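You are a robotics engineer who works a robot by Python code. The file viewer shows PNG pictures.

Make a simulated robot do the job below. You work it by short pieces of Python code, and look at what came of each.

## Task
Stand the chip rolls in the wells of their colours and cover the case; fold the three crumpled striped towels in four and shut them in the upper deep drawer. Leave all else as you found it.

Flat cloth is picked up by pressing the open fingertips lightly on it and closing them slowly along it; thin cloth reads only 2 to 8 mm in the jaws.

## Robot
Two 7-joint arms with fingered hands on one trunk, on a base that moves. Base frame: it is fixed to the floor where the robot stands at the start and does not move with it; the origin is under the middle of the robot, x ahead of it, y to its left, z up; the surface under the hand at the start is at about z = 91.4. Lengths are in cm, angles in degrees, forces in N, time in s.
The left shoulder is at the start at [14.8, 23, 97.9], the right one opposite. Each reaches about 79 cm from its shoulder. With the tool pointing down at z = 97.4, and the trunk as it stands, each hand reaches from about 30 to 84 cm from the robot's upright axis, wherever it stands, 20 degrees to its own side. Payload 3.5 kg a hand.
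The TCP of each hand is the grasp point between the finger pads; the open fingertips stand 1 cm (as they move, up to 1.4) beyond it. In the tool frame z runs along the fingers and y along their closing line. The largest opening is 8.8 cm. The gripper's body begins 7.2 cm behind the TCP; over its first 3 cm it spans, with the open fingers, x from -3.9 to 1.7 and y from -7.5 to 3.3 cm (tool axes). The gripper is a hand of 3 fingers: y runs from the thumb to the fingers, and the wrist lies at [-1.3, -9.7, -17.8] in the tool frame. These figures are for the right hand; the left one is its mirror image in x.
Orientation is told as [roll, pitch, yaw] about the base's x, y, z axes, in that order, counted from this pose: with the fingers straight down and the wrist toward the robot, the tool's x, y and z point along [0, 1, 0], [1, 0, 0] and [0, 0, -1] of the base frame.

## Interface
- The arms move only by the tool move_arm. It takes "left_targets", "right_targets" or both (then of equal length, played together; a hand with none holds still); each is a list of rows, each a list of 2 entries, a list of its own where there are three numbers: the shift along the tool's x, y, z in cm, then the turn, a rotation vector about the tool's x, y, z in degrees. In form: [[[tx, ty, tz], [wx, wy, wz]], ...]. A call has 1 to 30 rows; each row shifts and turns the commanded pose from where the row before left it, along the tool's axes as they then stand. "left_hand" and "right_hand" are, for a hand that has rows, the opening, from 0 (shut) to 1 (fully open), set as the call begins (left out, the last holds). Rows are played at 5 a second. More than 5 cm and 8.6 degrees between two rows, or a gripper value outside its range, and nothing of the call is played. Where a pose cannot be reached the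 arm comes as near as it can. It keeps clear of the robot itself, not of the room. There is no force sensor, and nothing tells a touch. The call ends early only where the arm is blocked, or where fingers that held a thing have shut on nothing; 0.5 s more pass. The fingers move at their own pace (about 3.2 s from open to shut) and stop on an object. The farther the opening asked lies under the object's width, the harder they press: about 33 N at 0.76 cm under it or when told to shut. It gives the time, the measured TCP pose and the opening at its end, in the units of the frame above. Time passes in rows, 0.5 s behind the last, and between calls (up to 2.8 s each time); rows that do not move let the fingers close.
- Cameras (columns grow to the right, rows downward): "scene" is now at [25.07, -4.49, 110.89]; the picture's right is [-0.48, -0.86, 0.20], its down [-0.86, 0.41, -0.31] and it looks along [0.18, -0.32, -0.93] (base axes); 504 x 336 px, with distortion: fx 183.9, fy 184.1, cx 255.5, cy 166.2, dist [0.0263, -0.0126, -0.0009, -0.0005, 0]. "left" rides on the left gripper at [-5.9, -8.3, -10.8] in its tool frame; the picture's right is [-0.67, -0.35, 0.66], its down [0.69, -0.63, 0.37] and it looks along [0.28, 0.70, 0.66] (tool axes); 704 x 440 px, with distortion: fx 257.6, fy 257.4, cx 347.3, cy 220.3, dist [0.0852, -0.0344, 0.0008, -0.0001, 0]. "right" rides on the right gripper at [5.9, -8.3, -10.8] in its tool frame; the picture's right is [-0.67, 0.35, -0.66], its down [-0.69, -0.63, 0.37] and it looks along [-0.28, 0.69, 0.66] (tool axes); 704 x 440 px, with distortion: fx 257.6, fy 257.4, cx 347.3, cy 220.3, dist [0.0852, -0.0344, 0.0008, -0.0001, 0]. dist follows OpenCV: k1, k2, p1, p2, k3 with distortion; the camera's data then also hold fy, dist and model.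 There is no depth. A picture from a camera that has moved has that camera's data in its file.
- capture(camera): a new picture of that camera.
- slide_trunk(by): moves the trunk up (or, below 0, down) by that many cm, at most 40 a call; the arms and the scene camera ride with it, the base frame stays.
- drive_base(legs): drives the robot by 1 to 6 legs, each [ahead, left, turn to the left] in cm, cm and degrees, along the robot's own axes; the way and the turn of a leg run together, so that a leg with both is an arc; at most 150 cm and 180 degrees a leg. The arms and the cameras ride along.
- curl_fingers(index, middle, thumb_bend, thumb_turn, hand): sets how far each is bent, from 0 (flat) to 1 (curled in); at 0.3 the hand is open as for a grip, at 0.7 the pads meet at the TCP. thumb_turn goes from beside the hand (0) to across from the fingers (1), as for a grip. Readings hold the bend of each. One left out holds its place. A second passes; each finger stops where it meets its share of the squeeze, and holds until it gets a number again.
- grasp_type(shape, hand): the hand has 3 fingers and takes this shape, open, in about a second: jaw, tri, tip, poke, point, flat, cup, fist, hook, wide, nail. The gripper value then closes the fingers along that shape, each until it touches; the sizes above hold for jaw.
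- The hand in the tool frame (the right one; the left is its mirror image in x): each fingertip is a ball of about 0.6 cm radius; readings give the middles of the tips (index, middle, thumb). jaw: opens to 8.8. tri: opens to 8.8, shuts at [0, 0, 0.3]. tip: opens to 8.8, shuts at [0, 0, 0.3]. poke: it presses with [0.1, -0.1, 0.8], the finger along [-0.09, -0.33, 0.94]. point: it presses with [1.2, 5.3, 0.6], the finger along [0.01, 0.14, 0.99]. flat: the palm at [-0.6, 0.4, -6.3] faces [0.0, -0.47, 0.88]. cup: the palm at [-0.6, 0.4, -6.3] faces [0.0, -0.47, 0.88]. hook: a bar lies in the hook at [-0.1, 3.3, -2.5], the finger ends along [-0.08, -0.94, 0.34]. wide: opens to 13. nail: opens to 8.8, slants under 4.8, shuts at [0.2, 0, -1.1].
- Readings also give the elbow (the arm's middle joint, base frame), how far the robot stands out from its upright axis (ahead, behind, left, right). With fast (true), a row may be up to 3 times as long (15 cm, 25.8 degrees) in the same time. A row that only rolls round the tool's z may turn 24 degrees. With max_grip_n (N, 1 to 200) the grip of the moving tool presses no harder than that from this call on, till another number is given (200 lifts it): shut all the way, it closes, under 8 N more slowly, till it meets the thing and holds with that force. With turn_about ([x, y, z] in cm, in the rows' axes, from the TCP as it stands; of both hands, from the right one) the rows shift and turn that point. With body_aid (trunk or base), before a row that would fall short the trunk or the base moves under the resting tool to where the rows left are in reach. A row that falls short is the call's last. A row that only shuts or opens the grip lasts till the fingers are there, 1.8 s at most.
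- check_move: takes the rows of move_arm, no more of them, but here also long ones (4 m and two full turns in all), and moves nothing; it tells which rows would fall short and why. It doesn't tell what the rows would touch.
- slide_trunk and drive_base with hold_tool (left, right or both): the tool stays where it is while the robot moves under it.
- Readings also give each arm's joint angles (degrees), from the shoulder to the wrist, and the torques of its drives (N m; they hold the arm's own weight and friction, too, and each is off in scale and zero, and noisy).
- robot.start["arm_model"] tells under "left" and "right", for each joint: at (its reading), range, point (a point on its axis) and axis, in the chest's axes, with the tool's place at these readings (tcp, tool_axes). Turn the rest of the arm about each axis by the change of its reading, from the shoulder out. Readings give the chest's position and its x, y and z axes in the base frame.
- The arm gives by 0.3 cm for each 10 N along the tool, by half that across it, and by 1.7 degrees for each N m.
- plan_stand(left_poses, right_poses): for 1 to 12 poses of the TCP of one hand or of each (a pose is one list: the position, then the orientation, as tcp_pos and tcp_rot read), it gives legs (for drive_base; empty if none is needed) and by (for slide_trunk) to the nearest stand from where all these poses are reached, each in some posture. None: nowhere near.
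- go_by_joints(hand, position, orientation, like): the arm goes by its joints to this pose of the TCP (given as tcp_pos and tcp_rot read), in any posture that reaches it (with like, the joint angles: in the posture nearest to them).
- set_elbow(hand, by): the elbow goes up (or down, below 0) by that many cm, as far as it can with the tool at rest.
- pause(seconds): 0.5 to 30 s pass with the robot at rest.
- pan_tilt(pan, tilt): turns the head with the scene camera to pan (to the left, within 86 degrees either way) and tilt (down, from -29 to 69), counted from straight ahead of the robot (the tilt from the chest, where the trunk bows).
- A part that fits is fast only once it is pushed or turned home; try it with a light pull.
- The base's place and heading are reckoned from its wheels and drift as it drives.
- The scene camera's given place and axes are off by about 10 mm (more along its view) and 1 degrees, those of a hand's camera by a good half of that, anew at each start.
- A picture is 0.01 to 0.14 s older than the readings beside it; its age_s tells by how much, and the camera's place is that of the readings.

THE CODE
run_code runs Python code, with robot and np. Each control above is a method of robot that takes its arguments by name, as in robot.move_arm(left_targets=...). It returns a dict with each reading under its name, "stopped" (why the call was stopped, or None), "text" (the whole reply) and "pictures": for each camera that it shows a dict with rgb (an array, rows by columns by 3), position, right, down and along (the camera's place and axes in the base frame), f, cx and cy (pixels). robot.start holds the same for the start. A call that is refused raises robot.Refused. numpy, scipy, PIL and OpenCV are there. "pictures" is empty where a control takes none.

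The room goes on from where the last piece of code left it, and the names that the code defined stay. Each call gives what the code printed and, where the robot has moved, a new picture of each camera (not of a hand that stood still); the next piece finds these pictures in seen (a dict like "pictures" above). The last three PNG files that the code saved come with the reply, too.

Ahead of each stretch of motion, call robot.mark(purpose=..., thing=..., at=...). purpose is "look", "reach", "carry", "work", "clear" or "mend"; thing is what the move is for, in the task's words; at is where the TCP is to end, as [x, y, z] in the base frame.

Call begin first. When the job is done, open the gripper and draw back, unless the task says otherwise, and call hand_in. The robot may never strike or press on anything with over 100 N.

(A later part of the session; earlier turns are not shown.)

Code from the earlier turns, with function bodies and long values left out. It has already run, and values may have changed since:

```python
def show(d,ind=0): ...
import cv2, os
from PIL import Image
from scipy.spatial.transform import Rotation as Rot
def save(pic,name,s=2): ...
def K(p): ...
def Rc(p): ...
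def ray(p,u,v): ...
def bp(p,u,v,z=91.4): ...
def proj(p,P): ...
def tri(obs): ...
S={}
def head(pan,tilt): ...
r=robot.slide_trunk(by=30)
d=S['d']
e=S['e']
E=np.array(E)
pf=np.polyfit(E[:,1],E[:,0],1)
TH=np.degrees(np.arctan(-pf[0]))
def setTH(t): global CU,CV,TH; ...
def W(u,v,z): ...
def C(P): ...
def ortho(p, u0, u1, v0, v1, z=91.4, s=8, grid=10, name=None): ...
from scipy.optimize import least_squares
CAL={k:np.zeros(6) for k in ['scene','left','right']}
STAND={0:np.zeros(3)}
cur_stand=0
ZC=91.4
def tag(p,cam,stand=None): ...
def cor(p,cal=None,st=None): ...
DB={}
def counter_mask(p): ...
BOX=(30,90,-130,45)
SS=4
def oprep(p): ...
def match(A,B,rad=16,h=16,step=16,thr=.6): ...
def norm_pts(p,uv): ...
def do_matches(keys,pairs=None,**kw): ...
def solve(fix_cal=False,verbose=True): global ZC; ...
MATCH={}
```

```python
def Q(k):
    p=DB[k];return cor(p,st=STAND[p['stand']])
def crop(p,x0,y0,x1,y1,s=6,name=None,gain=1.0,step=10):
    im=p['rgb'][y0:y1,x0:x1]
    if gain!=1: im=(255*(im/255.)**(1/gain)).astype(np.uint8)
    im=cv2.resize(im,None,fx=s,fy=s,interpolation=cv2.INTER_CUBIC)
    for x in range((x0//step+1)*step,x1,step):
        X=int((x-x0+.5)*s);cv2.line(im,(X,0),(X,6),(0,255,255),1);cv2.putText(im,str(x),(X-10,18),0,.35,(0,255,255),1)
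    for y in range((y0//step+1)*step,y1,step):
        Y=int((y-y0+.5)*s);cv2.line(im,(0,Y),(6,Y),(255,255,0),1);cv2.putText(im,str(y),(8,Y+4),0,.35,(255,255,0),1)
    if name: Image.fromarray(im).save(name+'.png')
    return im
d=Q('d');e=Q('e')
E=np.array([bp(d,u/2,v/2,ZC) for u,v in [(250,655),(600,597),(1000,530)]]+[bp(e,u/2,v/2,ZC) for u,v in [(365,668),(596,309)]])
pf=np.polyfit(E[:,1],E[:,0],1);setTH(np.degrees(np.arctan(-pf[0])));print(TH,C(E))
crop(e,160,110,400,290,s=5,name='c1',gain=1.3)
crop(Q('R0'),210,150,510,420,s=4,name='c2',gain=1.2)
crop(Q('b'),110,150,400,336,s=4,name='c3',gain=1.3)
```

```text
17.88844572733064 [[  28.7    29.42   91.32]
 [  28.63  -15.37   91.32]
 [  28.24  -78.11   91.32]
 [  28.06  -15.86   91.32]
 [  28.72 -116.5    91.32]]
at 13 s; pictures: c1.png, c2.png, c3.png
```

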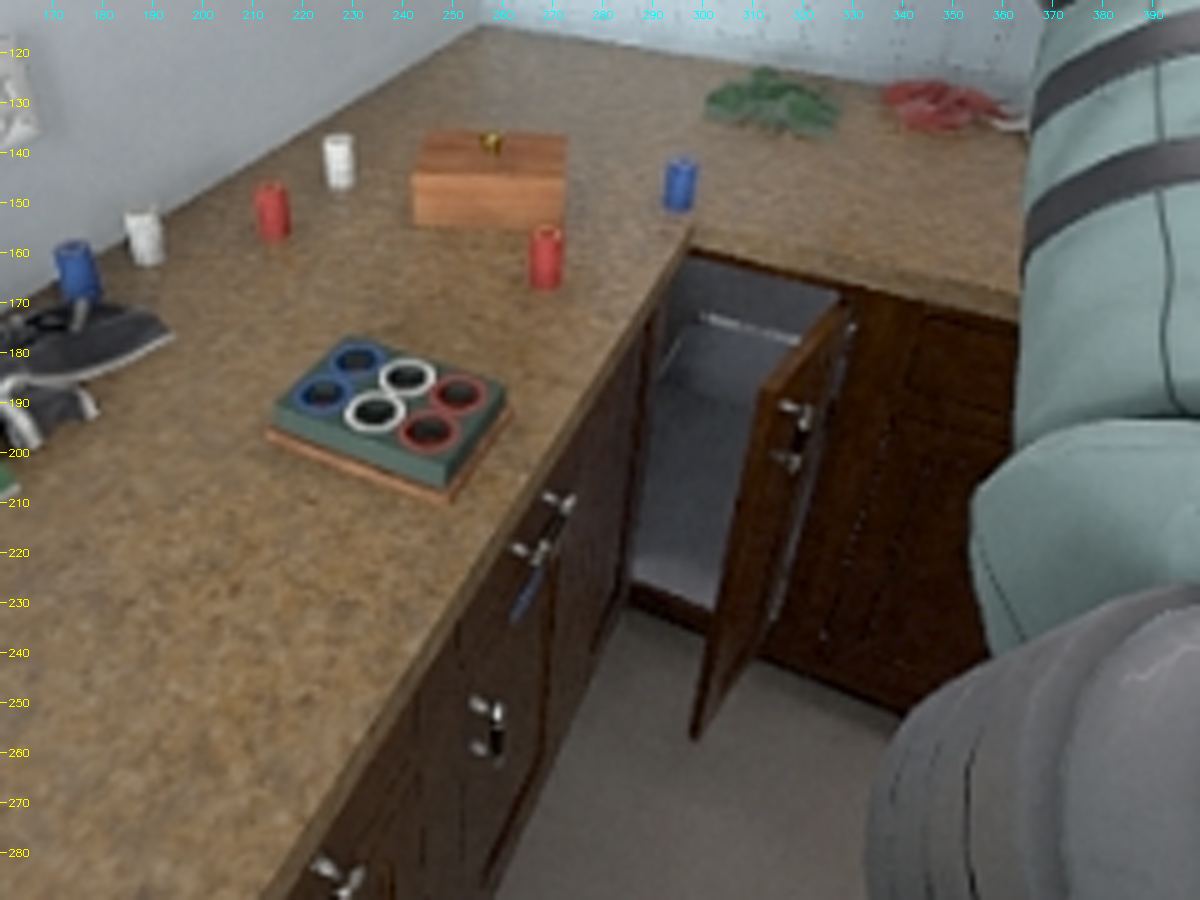

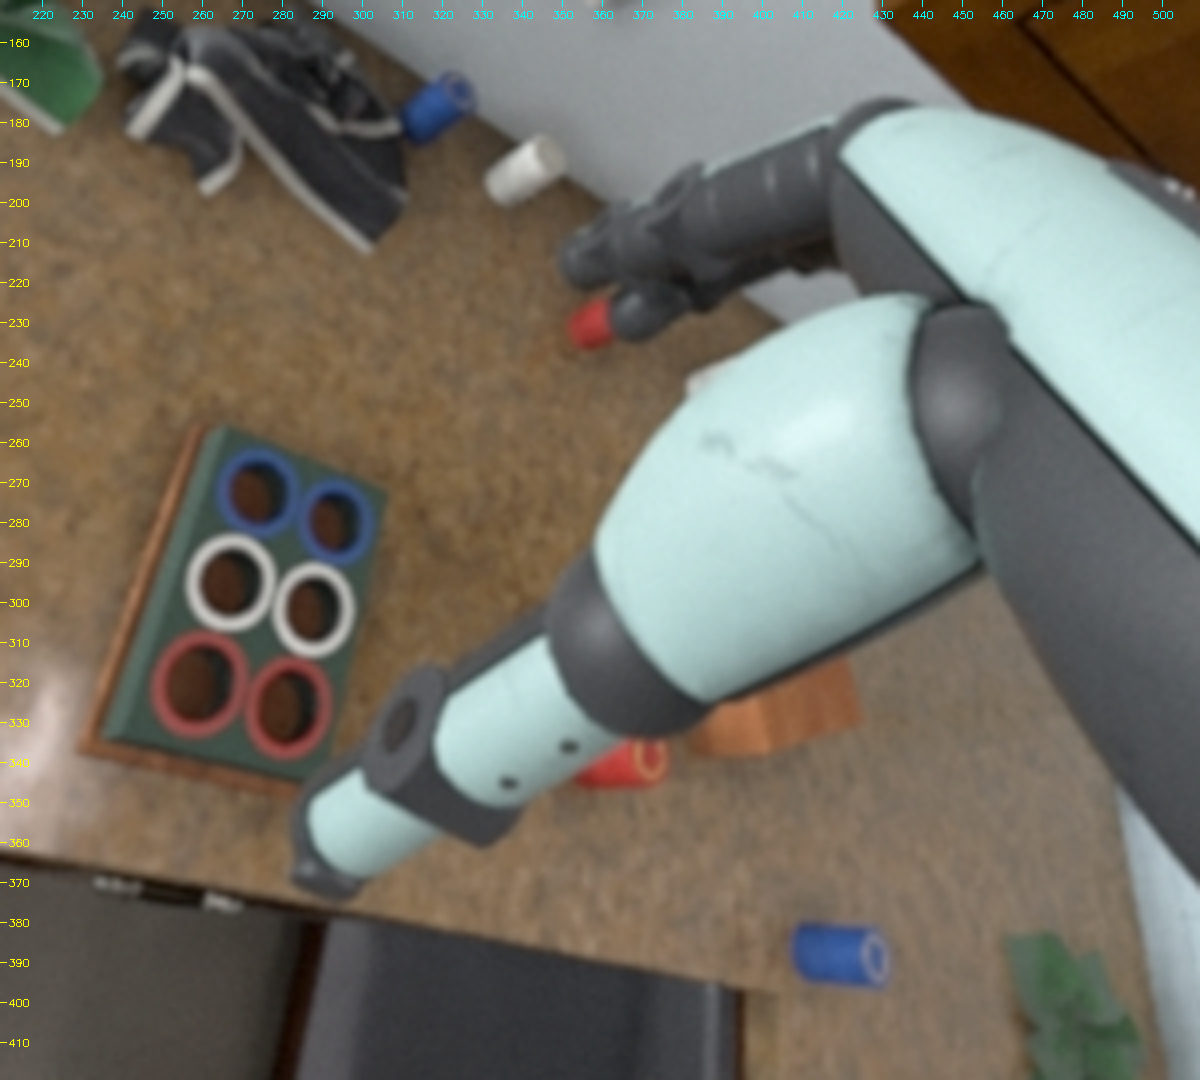

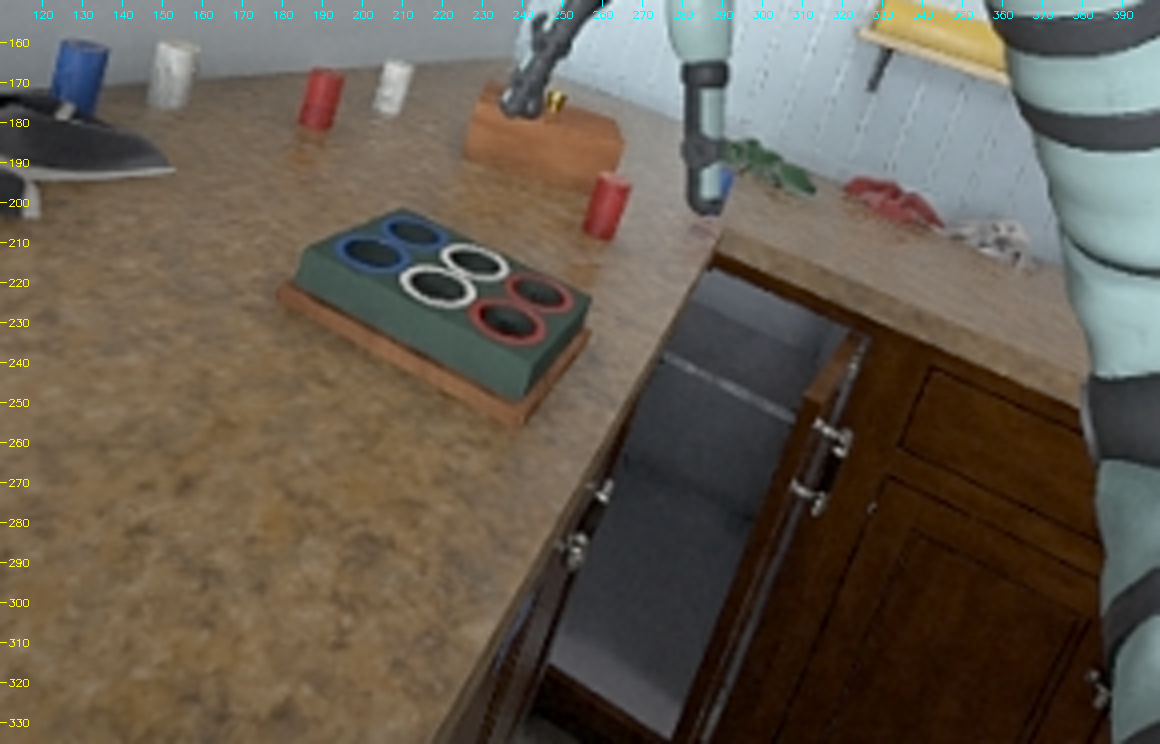

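```python
e=Q('e');R0=Q('R0');b=Q('b');d=Q('d');Rs=Q('Rs');L0=Q('L0');a=Q('a')
def E_(X,Y): return (e,160+X/5-.5,110+Y/5-.5)
def R_(X,Y): return (R0,210+X/4-.5,150+Y/4-.5)
def B_(X,Y): return (b,110+X/4-.5,150+Y/4-.5)
pts={'wB1':[E_(322,395),R_(259,494),B_(372,254)],'wB2':[E_(356,360),R_(335,522),B_(414,232)],
'wW1':[E_(375,412),R_(231,583),B_(438,286)],'wW2':[E_(408,376),R_(314,610),B_(475,262)],
'wR1':[E_(429,430),R_(200,685),B_(507,322)],'wR2':[E_(459,394),R_(289,708),B_(539,293)],
'blue1':[E_(73,245),R_(458,92),B_(84,44)],'white1':[E_(143,214),R_(546,156),B_(178,46)],
'red1':[E_(271,186),B_(325,71)],'white2':[E_(338,138),B_(399,63)],'red2':[E_(547,231),R_(649,758),B_(613,177)],'blue2':[E_(682,162),R_(874,957)],
'knob':[E_(491,140),B_(556,97)],'lidFL':[E_(412,172),B_(472,115)],'lidFR':[E_(566,174),B_(620,152)],'lidBR':[E_(567,136),B_(623,124),R_(862,720)],
'doortip':[E_(764,392),B_(808,400)],'doorhinge':[E_(845,302),B_(862,335)],
'plate1':[E_(266,432),B_(279,291)],'plate2':[E_(451,497),B_(522,415),R_(80,750)],'plate3':[E_(513,404),B_(590,332)],
'blk1':[E_(274,403),B_(305,248),R_(224,424)],'blk2':[E_(446,463),B_(533,363),R_(125,738)],'blk3':[E_(507,386),B_(591,298)],'blk4':[E_(347,336),B_(403,209),R_(387,492)]}
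G={}
for k,o in pts.items():
    X,er=tri(o);G[k]=X;print(k,C(X),np.round(er,2))
print('cab',C(tri([(e,275/2,157/2),(b,276/2,84/2),(d,763/2,122/2)])[0]),C(tri([(e,385/2,169/2),(b,430/2,115/2),(d,912/2,151/2)])[0]))
print('door bottom',C(bp(*E_(695,740),z=10)))
print('wall',C(bp(d,250,166,ZC)),C(bp(e,256,115.5,ZC)))
```

```text
wB1 [ 48.36 -62.17  95.26] [0.16 0.16 0.01]
wB2 [ 48.36 -67.64  95.51] [0.08 0.09 0.05]
wW1 [ 42.68 -62.22  95.35] [0.04 0.07 0.04]
wW2 [ 42.75 -67.93  95.36] [0.1  0.06 0.08]
wR1 [ 37.09 -62.35  95.28] [0.12 0.13 0.09]
wR2 [ 37.13 -67.95  95.34] [0.04 0.08 0.05]
blue1 [ 85.69 -67.39  98.27] [0.27 0.12 0.21]
white1 [ 85.55 -77.46  97.8 ] [0.33 0.12 0.22]
red1 [ 76.89 -90.67  97.49] [0.26 0.26]
white2 [  76.94 -105.84   98.03] [0.11 0.11]
red2 [ 40.33 -94.91  98.12] [0.18 0.31 0.32]
blue2 [  31.88 -119.57   98.44] [0.08 0.08]
knob [  54.59 -108.88  101.11] [0.02 0.02]
lidFL [  64.48 -105.67   95.44] [0.41 0.41]
lidFR [  44.9  -112.13   96.79] [0.28 0.28]
lidBR [  47.82 -118.92   99.04] [0.16 0.72 0.56]
doortip [ 13.66 -96.84  83.43] [0.11 0.11]
doorhinge [   8.33 -116.44   85.47] [0.04 0.04]
plate1 [ 52.61 -58.54  91.73] [0.14 0.14]
plate2 [ 33.01 -58.36  92.52] [0.26 0.16 0.13]
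plate3 [ 33.47 -72.27  92.19] [0.15 0.15]
blk1 [ 51.47 -58.7   95.48] [0.16 0.1  0.08]
blk2 [ 33.71 -59.34  95.34] [0.14 0.11 0.12]
blk3 [ 33.94 -71.46  95.06] [0.08 0.08]
blk4 [ 51.69 -70.97  95.23] [0.08 0.04 0.04]
cab [ 91.71 -65.56 138.47] [ 60.4  -65.65 138.5 ]
door bottom [ 13.13 -99.98  10.  ]
wall [91.49 -8.46 91.32] [  90.46 -176.04   91.32]
at 13 s; pictures: none, as the robot has not moved
```

```python
RD=np.array([[0,1,0],[1,0,0],[0,0,-1.]]).T
def RM(rpy): return Rot.from_euler('xyz',rpy,degrees=True).as_matrix()@RD
def RPY(R): return Rot.from_matrix(R@RD.T).as_euler('xyz',degrees=True)
def RC(yaw=0,pitch=0,roll=0): # orientation relative to the counter frame; pitch<0: fingers lean forward
    return RM([roll,pitch,yaw+TH])
AM=robot.start['arm_model']
def rodr(a,t):
    Kx=np.array([[0,-a[2],a[1]],[a[2],0,-a[0]],[-a[1],a[0],0]]);return np.eye(3)+np.sin(t)*Kx+(1-np.cos(t))*Kx@Kx
def fk(h,q,full=False):
    m=AM[h];R=np.eye(3);t=np.zeros(3);Ps=[];As=[]
    for i in range(7):
        a=np.array(m['axis'][i]);a=a/np.linalg.norm(a);p=np.array(m['point'][i])
        Ps.append(R@p+t);As.append(R@a)
        Ri=rodr(a,np.radians(q[i]-m['at'][i]));t=R@(p-Ri@p)+t;R=R@Ri
    T=R@np.array(m['tcp'])+t;RT=R@np.array(m['tool_axes']).T
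    return (T,RT,np.array(Ps),np.array(As)) if full else (T,RT)
def chest_of(r): return np.array(r['chest position']),np.array(r['chest axes']).T
cp,cR=chest_of(r)
for h in ['left','right']:
    T,RT=fk(h,r[h+'_joint angles']);print(cp+cR@T,r[h+'_tcp_pos'],RPY(cR@RT))
def ik(h,P,R,ch,q0,it=60):
    cp,cR=ch;P=cR.T@(P-cp);R=cR.T@R;q=np.array(q0,float);lo,hi=np.array(AM[h]['range']).T
    for _ in range(it):
        T,RT,Ps,As=fk(h,q,True)
        er=np.r_[P-T,20*Rot.from_matrix(R@RT.T).as_rotvec()]
        if np.linalg.norm(er)<.03:break
        J=np.r_[np.cross(As,T-Ps).T,20*As.T]
        w=np.ones(7)
        for k in range(2):
            Jw=J*w;dq=np.degrees(w*(Jw.T@np.linalg.solve(Jw@Jw.T+2*np.eye(6),er)))
            w=np.where(((q>=hi-3.01)&(dq>0))|((q<=lo+3.01)&(dq<0)),0.,w)
        q=np.clip(q+dq*min(1,15/np.abs(dq).max()),lo+3,hi-3)
    return q,float(np.linalg.norm(er))
def chest_at(u,v,hd,dz):  # hd relative to counter; dz relative to the start height (approx)
    f=dz/30;pit=np.radians(22.9+(1.4-22.9)*f);Rz=Rot.from_euler('z',hd+TH,degrees=True).as_matrix()
    return W(u,v,0)+Rz@np.array([8.9-11.04*f,0,96.71+32.48*f]),Rz@Rot.from_euler('y',pit).as_matrix()
qs=np.array(AM['right']['at']);qr=np.array(r['right_joint angles'])
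T={'blue1':(85.7,-67.4),'white1':(85.5,-77.4),'red1':(76.9,-90.7),'white2':(76.9,-105.8),'red2':(40.3,-94.9),'blue2':(31.9,-119.6),'knob':(54.6,-108.9),'wB1':(48.4,-62.2),'wR1':(37.1,-62.3),'wR2':(37.1,-67.9)}
for st in [(0,-58,0,0),(0,-58,0,-6),(0,-58,0,8),(3,-58,0,0),(3,-58,0,10)]:
  ch=chest_at(*st);print(st)
  for yaw in [-45,0,45]:
    print(yaw,{k:(round(min(ik('right',W(u,v,97),RC(yaw),ch,q0)[1] for q0 in [AM['left']['at'],qr]),1)) for k,(u,v) in T.items()})
for yaw in[0,45]:
    print(robot.plan_stand(right_poses=[list(W(u,v,97))+[0,0,yaw+TH] for u,v in T.values()]))
```

```text
[ 52.75   6.92 128.35] [53.19, 6.87, 128.08] [-0.05 -0.31 -0.03]
[ 43.35 -34.99 143.28] [43.88, -35.06, 143.06] [-0.17 -0.18  0.13]
(0, -58, 0, 0)
-45 {'blue1': 6.8, 'white1': 5.1, 'red1': 0.0, 'white2': 0.8, 'red2': 0.0, 'blue2': 1.3, 'knob': 0.0, 'wB1': 0.0, 'wR1': 3.7, 'wR2': 3.4}
0 {'blue1': 4.4, 'white1': 3.6, 'red1': 0.0, 'white2': 1.7, 'red2': 0.0, 'blue2': 0.7, 'knob': 0.0, 'wB1': 0.0, 'wR1': 0.0, 'wR2': 0.5}
45 {'blue1': 6.7, 'white1': 6.6, 'red1': 1.9, 'white2': 6.5, 'red2': 0.0, 'blue2': 3.2, 'knob': 0.0, 'wB1': 0.0, 'wR1': 0.0, 'wR2': 0.0}
(0, -58, 0, -6)
-45 {'blue1': 6.7, 'white1': 5.0, 'red1': 0.0, 'white2': 1.2, 'red2': 0.0, 'blue2': 0.0, 'knob': 0.0, 'wB1': 1.4, 'wR1': 6.9, 'wR2': 6.4}
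0 {'blue1': 4.4, 'white1': 3.6, 'red1': 0.0, 'white2': 1.9, 'red2': 0.0, 'blue2': 0.0, 'knob': 0.0, 'wB1': 0.0, 'wR1': 0.0, 'wR2': 0.0}
45 {'blue1': 6.6, 'white1': 6.3, 'red1': 2.1, 'white2': 6.6, 'red2': 1.3, 'blue2': 6.6, 'knob': 0.0, 'wB1': 0.0, 'wR1': 0.0, 'wR2': 0.0}
(0, -58, 0, 8)
-45 {'blue1': 7.8, 'white1': 6.1, 'red1': 0.0, 'white2': 1.6, 'red2': 0.0, 'blue2': 1.7, 'knob': 0.0, 'wB1': 0.0, 'wR1': 0.8, 'wR2': 0.8}
0 {'blue1': 5.8, 'white1': 4.6, 'red1': 0.0, 'white2': 2.3, 'red2': 0.0, 'blue2': 0.8, 'knob': 0.0, 'wB1': 0.0, 'wR1': 0.1, 'wR2': 2.5}
45 {'blue1': 7.9, 'white1': 7.4, 'red1': 2.6, 'white2': 6.6, 'red2': 0.0, 'blue2': 0.0, 'knob': 0.0, 'wB1': 0.0, 'wR1': 0.3, 'wR2': 1.8}
(3, -58, 0, 0)
-45 {'blue1': 4.7, 'white1': 3.0, 'red1': 0.0, 'white2': 0.0, 'red2': 0.0, 'blue2': 2.7, 'knob': 0.0, 'wB1': 0.0, 'wR1': 5.1, 'wR2': 4.6}
0 {'blue1': 2.3, 'white1': 1.3, 'red1': 0.0, 'white2': 0.0, 'red2': 0.0, 'blue2': 1.8, 'knob': 0.0, 'wB1': 0.0, 'wR1': 0.0, 'wR2': 1.8}
45 {'blue1': 4.4, 'white1': 4.2, 'red1': 0.0, 'white2': 4.5, 'red2': 0.0, 'blue2': 4.4, 'knob': 0.0, 'wB1': 0.0, 'wR1': 0.1, 'wR2': 1.4}
(3, -58, 0, 10)
-45 {'blue1': 6.0, 'white1': 4.4, 'red1': 0.0, 'white2': 0.0, 'red2': 1.7, 'blue2': 3.0, 'knob': 0.0, 'wB1': 0.0, 'wR1': 1.5, 'wR2': 1.6}
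0 {'blue1': 3.8, 'white1': 2.6, 'red1': 0.0, 'white2': 0.3, 'red2': 0.9, 'blue2': 1.6, 'knob': 0.0, 'wB1': 0.0, 'wR1': 1.6, 'wR2': 4.2}
45 {'blue1': 6.2, 'white1': 5.7, 'red1': 0.5, 'white2': 5.1, 'red2': 0.0, 'blue2': 0.0, 'knob': 0.0, 'wB1': 0.0, 'wR1': 2.1, 'wR2': 3.6}
{'stopped': None, 'text': 'legs: None\nby: None', 'legs': None, 'by': None, 'pictures': {}}
{'stopped': None, 'text': 'legs: None\nby: None', 'legs': None, 'by': None, 'pictures': {}}
at 13 s; pictures: scene
```

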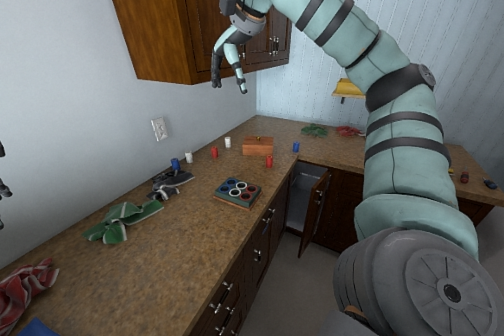

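```python
robot.mark(purpose='look',thing='the drawers and the floor by the base',at=[43.9,-35,143])
DB['f']=tag(head(-10,69),'scene'); crop(DB['f'],0,0,504,336,s=2,name='f',gain=1.6,step=20)
print(DB['f']['position'])
```

```text
[  6.44  -1.22 146.12]
at 14 s; pictures: scene, f.png
```

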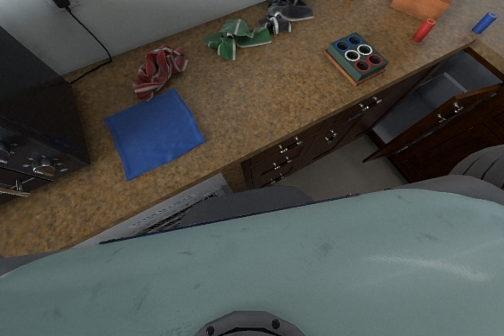

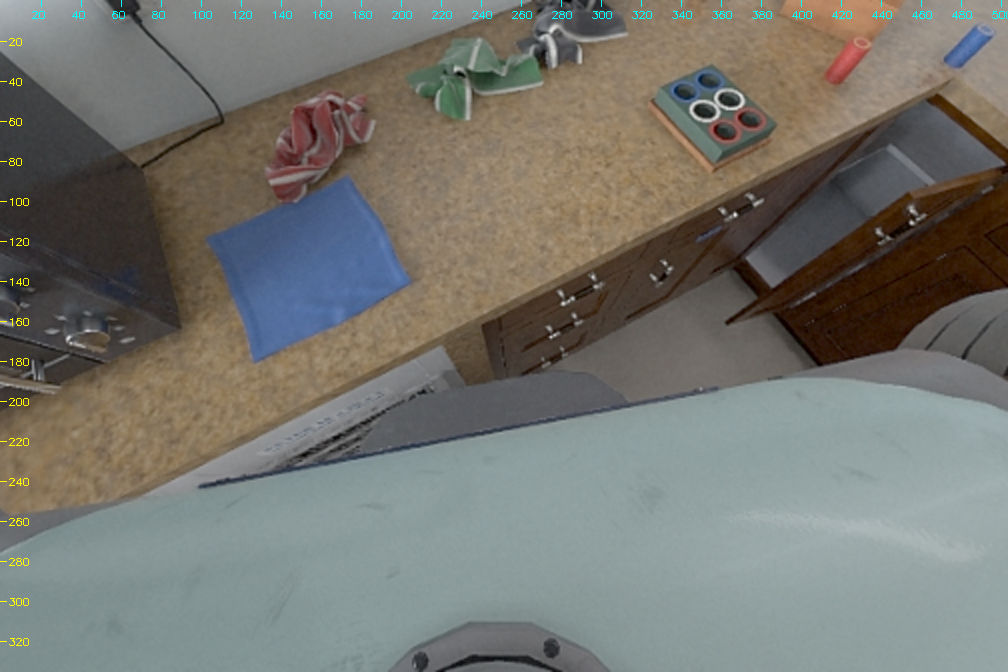

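```python
f=Q('f');s0=Q('s0')
crop(R0,0,300,300,440,s=4,name='c1',gain=2.2,step=20)
crop(s0,100,20,420,336,s=3,name='c2',gain=2,step=20)
crop(f,220,80,400,200,s=6,name='c3',gain=2.2)
for z in [0,10,20,30,40]: print(z,bp(R0,10,392,z))
for z in [20,40,60,70,80]: print(z,bp(s0,245,221,z),bp(s0,160,268,z),bp(f,270,186,z),bp(f,200,202,z))
```

```text
0 [ 20.56 -17.98   0.  ]
10 [ 21.49 -18.68  10.  ]
20 [ 22.42 -19.39  20.  ]
30 [ 23.35 -20.1   30.  ]
40 [ 24.28 -20.81  40.  ]
20 [ 21.33 -16.68  20.  ] [22.29 22.18 20.  ] [ 35.19 -15.4   20.  ] [33.03 33.51 20.  ]
40 [ 22.05 -14.08  40.  ] [22.8  16.16 40.  ] [ 30.56 -13.2   40.  ] [28.75 27.89 40.  ]
60 [ 22.78 -11.48  60.  ] [23.31 10.13 60.  ] [ 25.93 -11.01  60.  ] [24.46 22.27 60.  ]
70 [ 23.14 -10.18  70.  ] [23.57  7.12 70.  ] [23.62 -9.91 70.  ] [22.32 19.46 70.  ]
80 [23.5  -8.88 80.  ] [23.82  4.11 80.  ] [21.3  -8.82 80.  ] [20.18 16.66 80.  ]
at 14 s; pictures: c1.png, c2.png, c3.png
```

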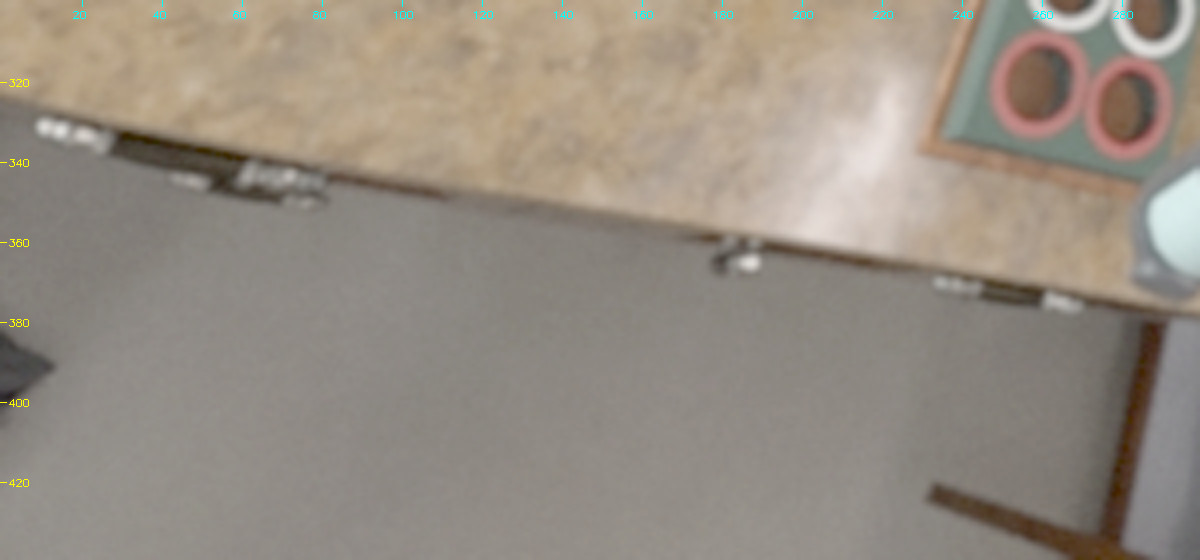

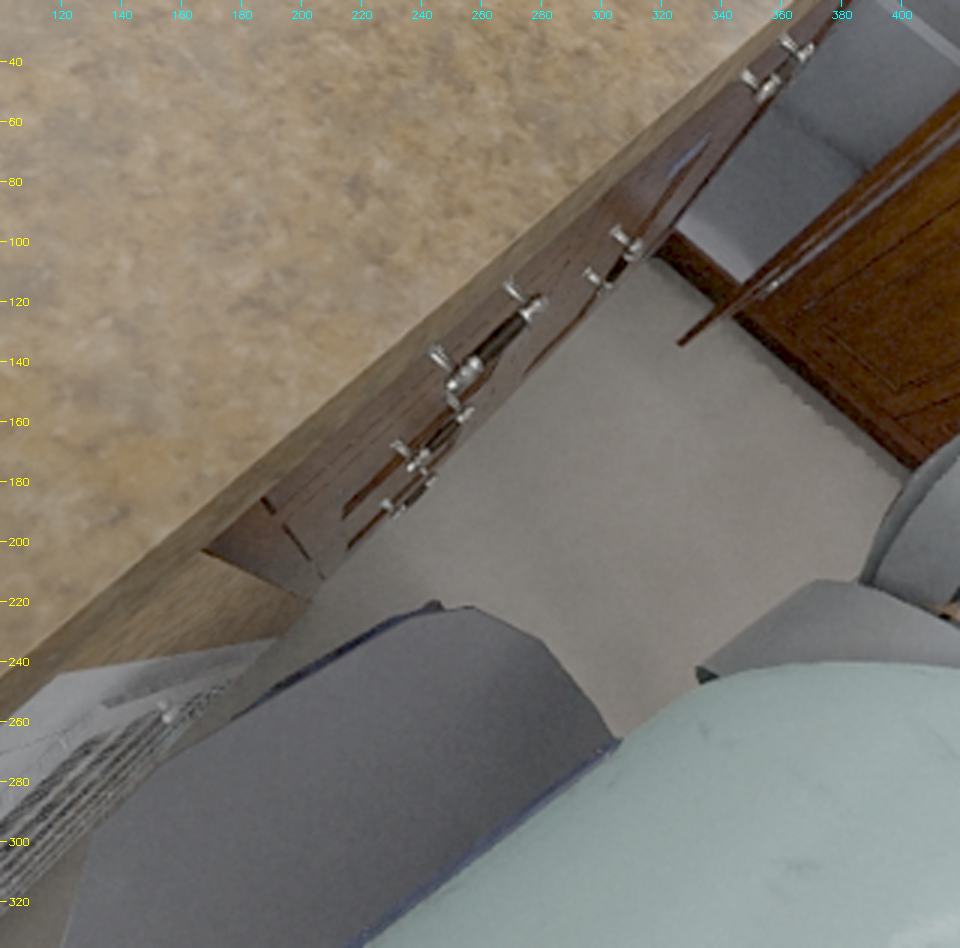

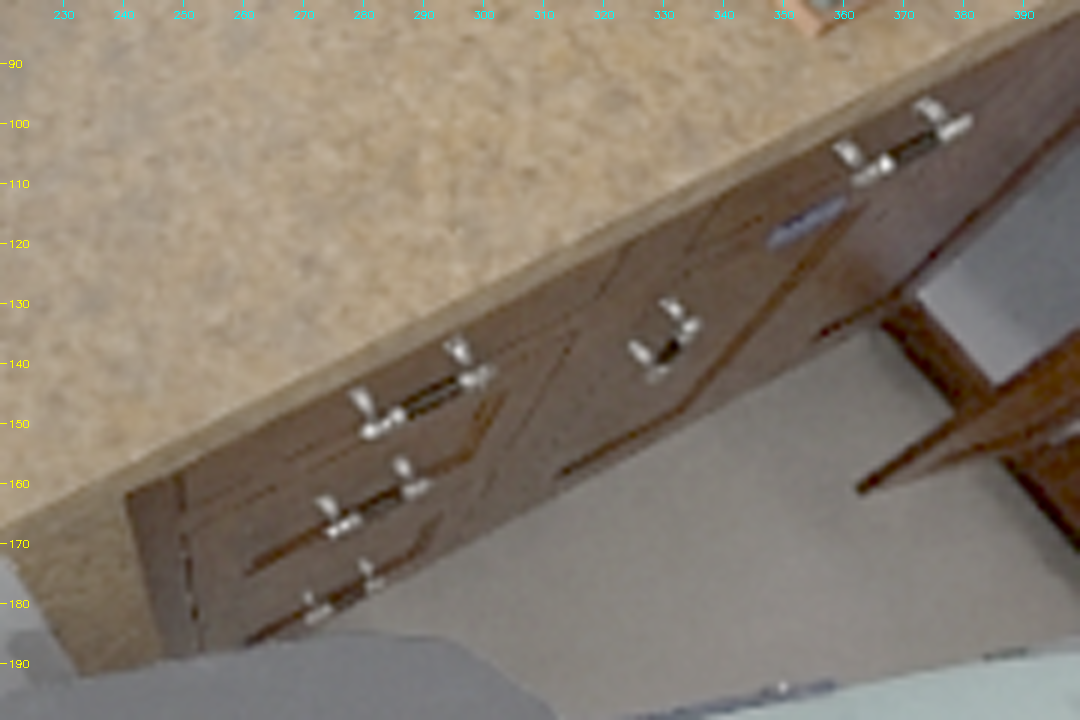

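```python
def F_(X,Y): return (f,220+X/6-.5,80+Y/6-.5)
def S_(X,Y): return (s0,100+X/3-.5,20+Y/3-.5)
def R2(X,Y): return (R0,X/4-.5,300+Y/4-.5)
pts={'h1L':[F_(372,430),S_(455,381),R2(62,130)],'h1R':[F_(474,377),S_(532,310),R2(255,178)],'h1Lpost':[F_(358,395),S_(436,351)],'h1Rpost':[F_(455,346),S_(509,286)],
'h2L':[F_(338,528),S_(415,464)],'h2R':[F_(412,487),S_(463,414)],'h2Lpost':[F_(324,501),S_(397,446)],
'h3L':[F_(317,613),S_(397,513)],'h3R':[F_(373,582),S_(430,482)],
'doorbot':[F_(860,490),S_(681,344),R2(932,492)],'cabL':[F_(125,497),S_(203,550)],'stackL':[F_(181,476),S_(263,498)],'hB':[F_(866,177),S_(764,93)],'hD':[F_(690,325),S_(635,245)]}
for k,o in pts.items():
    X,er=tri(o);G[k]=X;print(k,C(X),np.round(er,2))
print(C(bp(s0,245,221,15)),C(bp(R0,12,392,15)))
def ikb(h,P,R,ch,n=6):
    rng=np.random.default_rng(0);best=None
    for i in range(n):
        q0=np.array([AM['left']['at'],qr,[90,30,-60,60,90,-70,90]][i%3])+(rng.normal(0,25,7) if i>2 else 0)
        q,er=ik(h,P,R,ch,q0)
        if best is None or er<best[1]:best=(q,er)
        if er<.05:break
    return best
for st in [(2,-58,0,0),(2,-58,0,5)]:
  ch=chest_at(*st);print(st)
  for yaw,pit in [(0,0),(0,-8),(0,-15),(-20,0),(-20,-8),(-20,-15),(-45,-10)]:
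    print(yaw,pit,{k:(round(ikb('right',W(u,v,97),RC(yaw,pit),ch)[1],1)) for k,(u,v) in T.items()})
```

```text
h1L [ 28.12 -26.6   77.9 ] [0.17 0.11 0.09]
h1R [ 27.82 -33.93  79.05] [0.06 0.11 0.11]
h1Lpost [ 29.54 -25.74  81.34] [0. 0.]
h1Rpost [ 30.22 -33.96  79.28] [0.12 0.12]
h2L [ 28.74 -26.35  57.29] [0.07 0.07]
h2R [ 29.01 -33.85  57.1 ] [0.08 0.08]
h2Lpost [ 31.14 -26.23  58.17] [0.01 0.01]
h3L [ 29.18 -26.99  27.44] [0.03 0.03]
h3R [ 28.75 -33.4   30.11] [0.1 0.1]
doorbot [ 13.22 -97.12  14.84] [0.08 0.09 0.07]
cabL [29.82 -9.56 82.1 ] [0.34 0.34]
stackL [ 29.6  -13.14  82.13] [0.13 0.13]
hB [ 28.14 -67.28  78.31] [0.01 0.01]
hD [ 28.31 -58.75  64.47] [0. 0.]
[ 14.8  -22.99  15.  ] [ 15.16 -25.33  15.  ]
(2, -58, 0, 0)
0 0 {'blue1': 2.9, 'white1': 2.0, 'red1': 0.0, 'white2': 0.2, 'red2': 0.0, 'blue2': 1.5, 'knob': 0.0, 'wB1': 0.0, 'wR1': 0.0, 'wR2': 1.6}
0 -8 {'blue1': 1.0, 'white1': 0.0, 'red1': 0.0, 'white2': 0.0, 'red2': 0.0, 'blue2': 3.1, 'knob': 0.0, 'wB1': 0.0, 'wR1': 0.4, 'wR2': 2.9}
0 -15 {'blue1': 0.0, 'white1': 0.0, 'red1': 0.0, 'white2': 0.0, 'red2': 0.1, 'blue2': 4.6, 'knob': 0.0, 'wB1': 0.0, 'wR1': 1.6, 'wR2': 4.3}
-20 0 {'blue1': 3.6, 'white1': 2.2, 'red1': 0.0, 'white2': 0.0, 'red2': 0.0, 'blue2': 2.3, 'knob': 0.0, 'wB1': 0.0, 'wR1': 0.0, 'wR2': 0.1}
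-20 -8 {'blue1': 2.0, 'white1': 0.3, 'red1': 0.0, 'white2': 0.0, 'red2': 0.0, 'blue2': 4.2, 'knob': 0.0, 'wB1': 0.0, 'wR1': 1.2, 'wR2': 1.2}
code10:33: RuntimeWarning: divide by zero encountered in scalar divide
  q=np.clip(q+dq*min(1,15/np.abs(dq).max()),lo+3,hi-3)
-20 -15 {'blue1': 0.5, 'white1': 0.0, 'red1': 0.0, 'white2': 0.0, 'red2': 1.6, 'blue2': 5.8, 'knob': 0.0, 'wB1': 0.0, 'wR1': 2.8, 'wR2': 2.7}
-45 -10 {'blue1': 4.2, 'white1': 2.2, 'red1': 0.0, 'white2': 0.0, 'red2': 0.4, 'blue2': 4.4, 'knob': 0.0, 'wB1': 1.4, 'wR1': 6.7, 'wR2': 6.4}
(2, -58, 0, 5)
0 0 {'blue1': 3.4, 'white1': 2.4, 'red1': 0.0, 'white2': 0.4, 'red2': 0.0, 'blue2': 2.8, 'knob': 0.0, 'wB1': 0.0, 'wR1': 0.5, 'wR2': 3.0}
0 -8 {'blue1': 1.6, 'white1': 0.3, 'red1': 0.0, 'white2': 0.0, 'red2': 1.6, 'blue2': 4.3, 'knob': 0.0, 'wB1': 0.0, 'wR1': 1.9, 'wR2': 4.6}
0 -15 {'blue1': 0.0, 'white1': 0.0, 'red1': 0.0, 'white2': 0.0, 'red2': 1.4, 'blue2': 5.7, 'knob': 0.0, 'wB1': 0.0, 'wR1': 3.0, 'wR2': 6.0}
-20 0 {'blue1': 4.0, 'white1': 2.6, 'red1': 0.0, 'white2': 0.0, 'red2': 1.0, 'blue2': 3.8, 'knob': 0.0, 'wB1': 0.0, 'wR1': 0.0, 'wR2': 1.7}
-20 -8 {'blue1': 2.5, 'white1': 0.8, 'red1': 0.0, 'white2': 0.0, 'red2': 1.4, 'blue2': 5.8, 'knob': 0.0, 'wB1': 0.0, 'wR1': 0.6, 'wR2': 2.6}
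-20 -15 {'blue1': 1.2, 'white1': 0.0, 'red1': 0.0, 'white2': 0.0, 'red2': 3.1, 'blue2': 7.5, 'knob': 0.0, 'wB1': 0.0, 'wR1': 2.3, 'wR2': 3.5}
-45 -10 {'blue1': 4.7, 'white1': 2.8, 'red1': 0.0, 'white2': 0.0, 'red2': 1.7, 'blue2': 5.6, 'knob': 0.0, 'wB1': 0.0, 'wR1': 4.8, 'wR2': 4.7}
at 14 s; pictures: none, as the robot has not moved
```

```python
import inspect
TH0=TH; G={k:C(v) for k,v in G.items()}
STAND[0]=np.array([0,0,-TH0]); setTH(0.)
def solve(fix_cal=True,verbose=True,only=None):
    global ZC
    sts=[k for k in STAND if k!=0 and (only is None or k in only)]
    MM={k:v for k,v in MATCH.items() if only is None or DB[k[0]]['stand'] in only or DB[k[1]]['stand'] in only}
    base=np.r_[CAL['scene'],CAL['left'],CAL['right'],ZC]
    def unpack(x):
        y=base if fix_cal else x[3*len(sts):]
        cal={k:y[6*i:6*i+6] for i,k in enumerate(['scene','left','right'])}
        st=dict(STAND);st.update({k:x[3*i:3*i+3] for i,k in enumerate(sts)})
        return cal,y[18],st
    x0=np.array([STAND[k] for k in sts]).ravel()
    if not fix_cal: x0=np.r_[x0,base]
    def res(x,det=False):
        cal,z,st=unpack(x);out=[];QQ={k:cor(DB[k],cal,st[DB[k]['stand']]) for k in set(sum(MM.keys(),()))};D={}
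        for (a,b),(na,nb) in MM.items():
            P=[];dist=0
            for q,n in((QQ[a],na),(QQ[b],nb)):
                dd=n@Rc(q);t=(z-q['position'][2])/dd[:,2];P.append(q['position']+dd*t[:,None])
                L=np.linalg.norm(dd,axis=1)*t; dist=dist+(L*L/(q['position'][2]-z)/q['f'])**2
            e=(P[0]-P[1])[:,:2];D[a,b]=e
            out.append((e/np.sqrt(dist*.1+.05**2)[:,None]).ravel()*min(1,np.sqrt(25/len(e))))
        if det:return D
        if not fix_cal:
            y=x[3*len(sts):];out.append(np.r_[y[:6]/[.8,.8,1.5,1,1,1],y[6:18]/.5,(y[18]-91.4)/.3])
        return np.concatenate(out)
    s=least_squares(res,x0,loss='soft_l1',f_scale=1.5)
    cal,ZC,st=unpack(s.x);CAL.update(cal);STAND.update(st)
    if verbose:
        if not fix_cal: print(CAL,ZC)
        print({k:STAND[k] for k in sts})
        print({k:(len(e),round(float(np.median(np.linalg.norm(e,axis=1))),2)) for k,e in res(s.x,True).items() if only is not None or len(MM)<20})
def Tw():
    s=STAND[cur_stand];return Rot.from_euler('z',s[2],degrees=True).as_matrix(),np.array([s[0],s[1],0])
LAST=dict(r);CMD={}
def upd(r):
    LAST.update({k:v for k,v in r.items() if k!='pictures'})
    if r.get('stopped'): print('STOPPED:',r['stopped'])
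    return r
def meas(h):
    Rz,t=Tw();return Rz@np.array(LAST[h+'_tcp_pos'])+t,Rz@RM(LAST[h+'_tcp_rot'])
def sync(*hs):
    for h in hs or ['left','right']: CMD[h]=(np.array(LAST[h+'_tcp_pos'],float),RM(LAST[h+'_tcp_rot']))
def cmd(h):
    Rz,t=Tw();return Rz@CMD[h][0]+t,Rz@CMD[h][1]
def told(P): Rz,t=Tw();return Rz.T@(np.array(P,float)-t)
def basepose():
    Rz,t=Tw();x,y,hd=LAST['robot x, y, heading'];p=Rz@np.array([x,y,0])+t;return np.array([p[0],p[1],hd+STAND[cur_stand][2]])
def chest():
    Rz,t=Tw();cp,cR=chest_of(LAST);return Rz@cp+t,Rz@cR
def mark(purpose,thing,P): robot.mark(purpose=purpose,thing=thing,at=[round(float(x),1) for x in told(P)])
def status(*hs):
    for h in hs or ['left','right']:
        P,R=meas(h);print(h,'P',P,'rpy',RPY(R),'w',LAST[h+'_grip_width'],'cmd-meas',cmd(h)[0]-P,'q',np.round(LAST[h+'_joint angles']).astype(int))
def timeline(starts,wpss,win=2.0):
    # wps: (P,R,step); hands are synchronised per segment
    n=len(wpss[0]);sub=10;tr=[[np.r_[P,Rot.from_matrix(R).as_quat()]] for P,R in starts];cur=list(starts)
    for i in range(n):
        dur=.1
        for j,w in enumerate(wpss):
            P,R=w[i][:2];R=cur[j][1] if R is None else R;st=w[i][2] if len(w[i])>2 else 4.5
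            dur=max(dur,np.linalg.norm(np.array(P)-cur[j][0])/st,np.degrees(Rot.from_matrix(cur[j][1].T@R).magnitude())/7.8,w[i][3] if len(w[i])>3 else 0)
        m=int(np.ceil(dur*sub))
        for j,w in enumerate(wpss):
            P,R=w[i][:2];P=np.array(P,float);R=cur[j][1] if R is None else R;rv=Rot.from_matrix(cur[j][1].T@R).as_rotvec()
            for k in range(1,m+1):
                q=(Rot.from_matrix(cur[j][1])*Rot.from_rotvec(rv*k/m)).as_quat()
                if q@tr[j][-1][3:]<0:q=-q
                tr[j].append(np.r_[cur[j][0]+(P-cur[j][0])*k/m,q])
            cur[j]=(P,R)
    out=[];wn=max(1,int(win*sub))
    for t in tr:
        t=np.array(t);t=np.r_[np.repeat(t[:1],wn-1,0),t,np.repeat(t[-1:],wn-1,0)]
        t=np.stack([np.convolve(t[:,c],np.ones(wn)/wn,'valid') for c in range(7)],1)
        N=int(np.ceil((len(t)-1)/sub));ix=np.linspace(0,len(t)-1,N+1)[1:]
        t=np.stack([np.interp(ix,np.arange(len(t)),t[:,c]) for c in range(7)],1)
        out.append([(x[:3],Rot.from_quat(x[3:]).as_matrix()) for x in t])
    return out
def torows(st,poses):
    P0,R0_=st;rows=[]
    for P,R in poses:
        rows.append([[float(x) for x in R0_.T@(P-P0)],[float(x) for x in np.degrees(Rot.from_matrix(R0_.T@R).as_rotvec())]]);P0,R0_=P,R
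    return rows
PIC={}
def keep(r):
    for c,p in r.get('pictures',{}).items(): PIC[c]=tag(p,c)
def mk(left=None,right=None,win=2.0,indep=False):
    hs=[h for h,w in(('left',left),('right',right)) if w];ws=[w for w in(left,right) if w]
    if indep:
        tl=[timeline([cmd(h)],[w],win)[0] for h,w in zip(hs,ws)];n=max(map(len,tl));tl=[t+[t[-1]]*(n-len(t)) for t in tl]
    else: tl=timeline([cmd(h) for h in hs],ws,win)
    return hs,tl
def go(left=None,right=None,lh=None,rh=None,win=2.0,indep=False,quiet=False,**kw):
    hs,tl=mk(left,right,win,indep);n=len(tl[0]);nc=int(np.ceil(n/30));cuts=np.linspace(0,n,nc+1).round().astype(int)
    for a,b in zip(cuts[:-1],cuts[1:]):
        args={h+'_targets':torows(cmd(h),t[a:b]) for h,t in zip(hs,tl)}
        if a==0:
            if lh is not None:args['left_hand']=float(lh)
            if rh is not None:args['right_hand']=float(rh)
        r=upd(robot.move_arm(**args,**kw));keep(r);Rz,t0=Tw()
        for h,t in zip(hs,tl): CMD[h]=(told(t[b-1][0]),Rz.T@t[b-1][1])
        extra=[l for l in r['text'].split('\n') if ':' not in l or l.split(':')[0] not in r]
        if extra: print('NOTE',extra)
        bad=r['stopped'] or any(np.linalg.norm(cmd(h)[0]-meas(h)[0])>1.5 for h in hs)
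        if bad:
            status(*hs);print(r['text'][:600]);sync(*hs);raise RuntimeError('move fell short')
    if not quiet: status(*hs)
    return r
def chk(left=None,right=None):
    args={}
    for h,w in(('left',left),('right',right)):
        if w:
            ps=[];R=cmd(h)[1]
            for x in w: R=R if x[1] is None else x[1];ps.append((np.array(x[0],float),R))
            args[h+'_targets']=torows(cmd(h),ps)
    t=robot.check_move(**args)['text'];print(t);return t
def snap(cam,name=None):
    p=tag(robot.capture(camera=cam)['pictures'][cam],cam)
    if name: DB[name]=p
    return cor(p,st=STAND[p['stand']])
def head(pan,tilt,name=None):
    upd(robot.pan_tilt(pan=pan,tilt=tilt));return snap('scene',name)
def drive(targets,**kw):
    global cur_stand
    u,v,hd=basepose();legs=[]
    for U,V,H in targets:
        dl=Rot.from_euler('z',-hd,degrees=True).apply([U-u,V-v,0]);legs.append([float(dl[0]),float(dl[1]),float(H-hd)]);u,v,hd=U,V,H
    r=upd(robot.drive_base(legs=legs,**kw));n=max(STAND)+1;STAND[n]=STAND[cur_stand].copy();cur_stand=n;sync();print(legs,'->',basepose());return r
def trunk(by,**kw):
    r=upd(robot.slide_trunk(by=float(by),**kw));sync();print('trunk',LAST['trunk travel left (down, up)'],chest()[0]);return r
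sync();print(basepose());status()
mark('reach','chip rolls',[45,-90,143])
r=drive([(-2,-6,0),(0,-55,0)])
print(r['text'][:300])
```

```text
[  0.21   0.09 -17.69]
left P [ 52.73  -9.8  128.08] rpy [  0.     0.   -17.89] w 8.77 cmd-meas [0. 0. 0.] q [111  49 -84  93 108 -90  97]
right P [ 30.99 -46.84 143.06] rpy [ -0.1    0.1  -17.79] w 8.77 cmd-meas [0. 0. 0.] q [ 107   90  -61   94  134 -114   69]
[[-0.25292246284731534, -6.473424196597173, 17.68844572733064], [2.0, -49.0, 0.0]] -> [  0.72 -55.86   0.01]
time: 18.4
left_tcp_pos: [66.46, -29.87, 128.21]
left_tcp_rot: [-0.1, -0.1, 17.8]
left_grip_width: 8.77
left_shape: jaw
left_bend: [0.3, 0.3, 0.3, 0.97]
left_fingertips: [[-0.43, 4.92, 0.24], [0.84, 5.01, 0.33], [0.02, -5.02, 0.14]]
left_joint angles: [111.2, 49.5, -83.6, 92.9, 107.7, -90.1, 96.7]
l
at 18 s; pictures: scene, right, left
```

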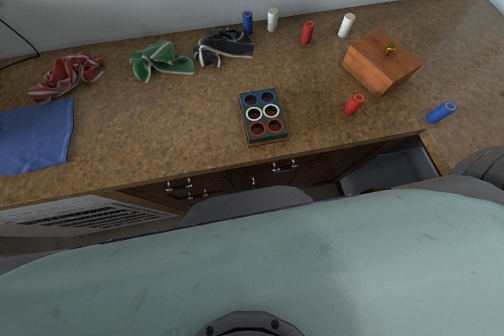

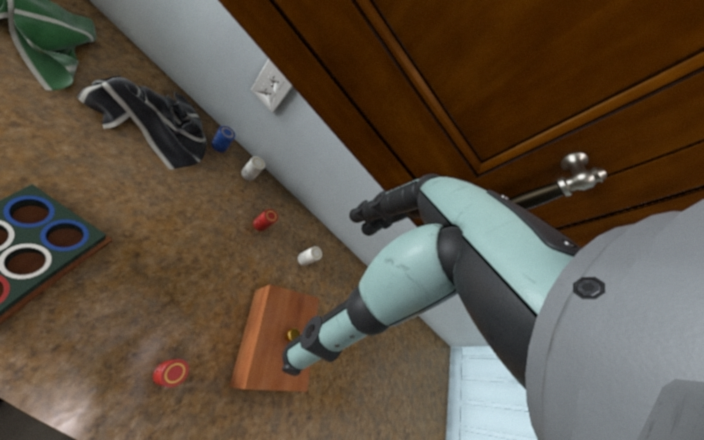

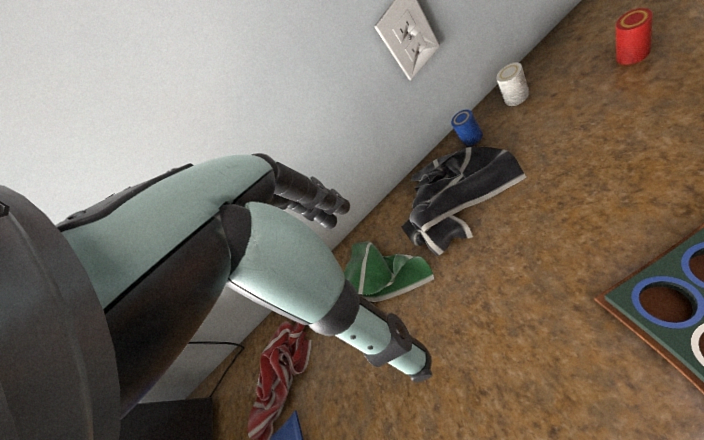

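```python
BOX=(30,90,-135,45)
def reloc(new,ref=('d','e','R0','L0'),rad=14):
    keys=list(new)+list(ref);pairs=[(a,b) for a in new for b in ref]
    do_matches(keys,pairs,rad=rad);solve(only=[cur_stand],verbose=False)
    for p in pairs: MATCH.pop(p,None)
    do_matches(keys,pairs,rad=4);solve(only=[cur_stand]);print('base',basepose())
for n,c in [('g','scene'),('R1','right'),('L1','left')]: DB[n]=tag(seen[c],c)
reloc(['g','R1','L1'])
do_matches(['g','R1','L1'],rad=4);solve(fix_cal=False)
def multi(keys,box,z,s=20,name='m',grid=2,cols=None):
    ims=[ortho(Q(k) if isinstance(k,str) else k,*box,z=z,s=s,grid=grid) for k in keys]
    im=np.concatenate(ims,1) if cols is None else np.concatenate([np.concatenate(ims[i:i+cols],1) for i in range(0,len(ims),cols)],0)
    Image.fromarray(im).save(name+'.png');return im
multi(['g','R1','L1','R0'],(72,92,-110,-62),98,s=14,name='m1',cols=2)
multi(['g','R1','R0','L1'],(31,55,-74,-56),95.35,s=20,name='m2')
multi(['g','R1','e'],(28,68,-124,-90),98,s=14,name='m3')
```

```text
{1: array([ -0.22,   0.52, -17.95])}
{('g', 'd'): (149, 0.09), ('g', 'e'): (140, 0.06), ('g', 'R0'): (106, 0.06), ('g', 'L0'): (62, 0.05), ('R1', 'd'): (55, 0.09), ('R1', 'e'): (54, 0.07), ('R1', 'R0'): (42, 0.05), ('R1', 'L0'): (7, 0.06), ('L1', 'd'): (51, 0.04), ('L1', 'e'): (45, 0.07), ('L1', 'R0'): (48, 0.05), ('L1', 'L0'): (26, 0.03)}
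base [  0.43 -55.35  -0.05]
{'scene': array([ 0.52,  0.48,  0.78,  0.14, -0.85,  0.62]), 'left': array([-0.68,  0.49,  0.37,  0.06,  0.24, -0.02]), 'right': array([ 0.42, -0.11, -1.19, -0.45,  0.03,  0.21])} 91.30609210980916
{1: array([ -0.25,   0.52, -17.94])}
{}
at 18 s; pictures: m1.png, m2.png, m3.png
```

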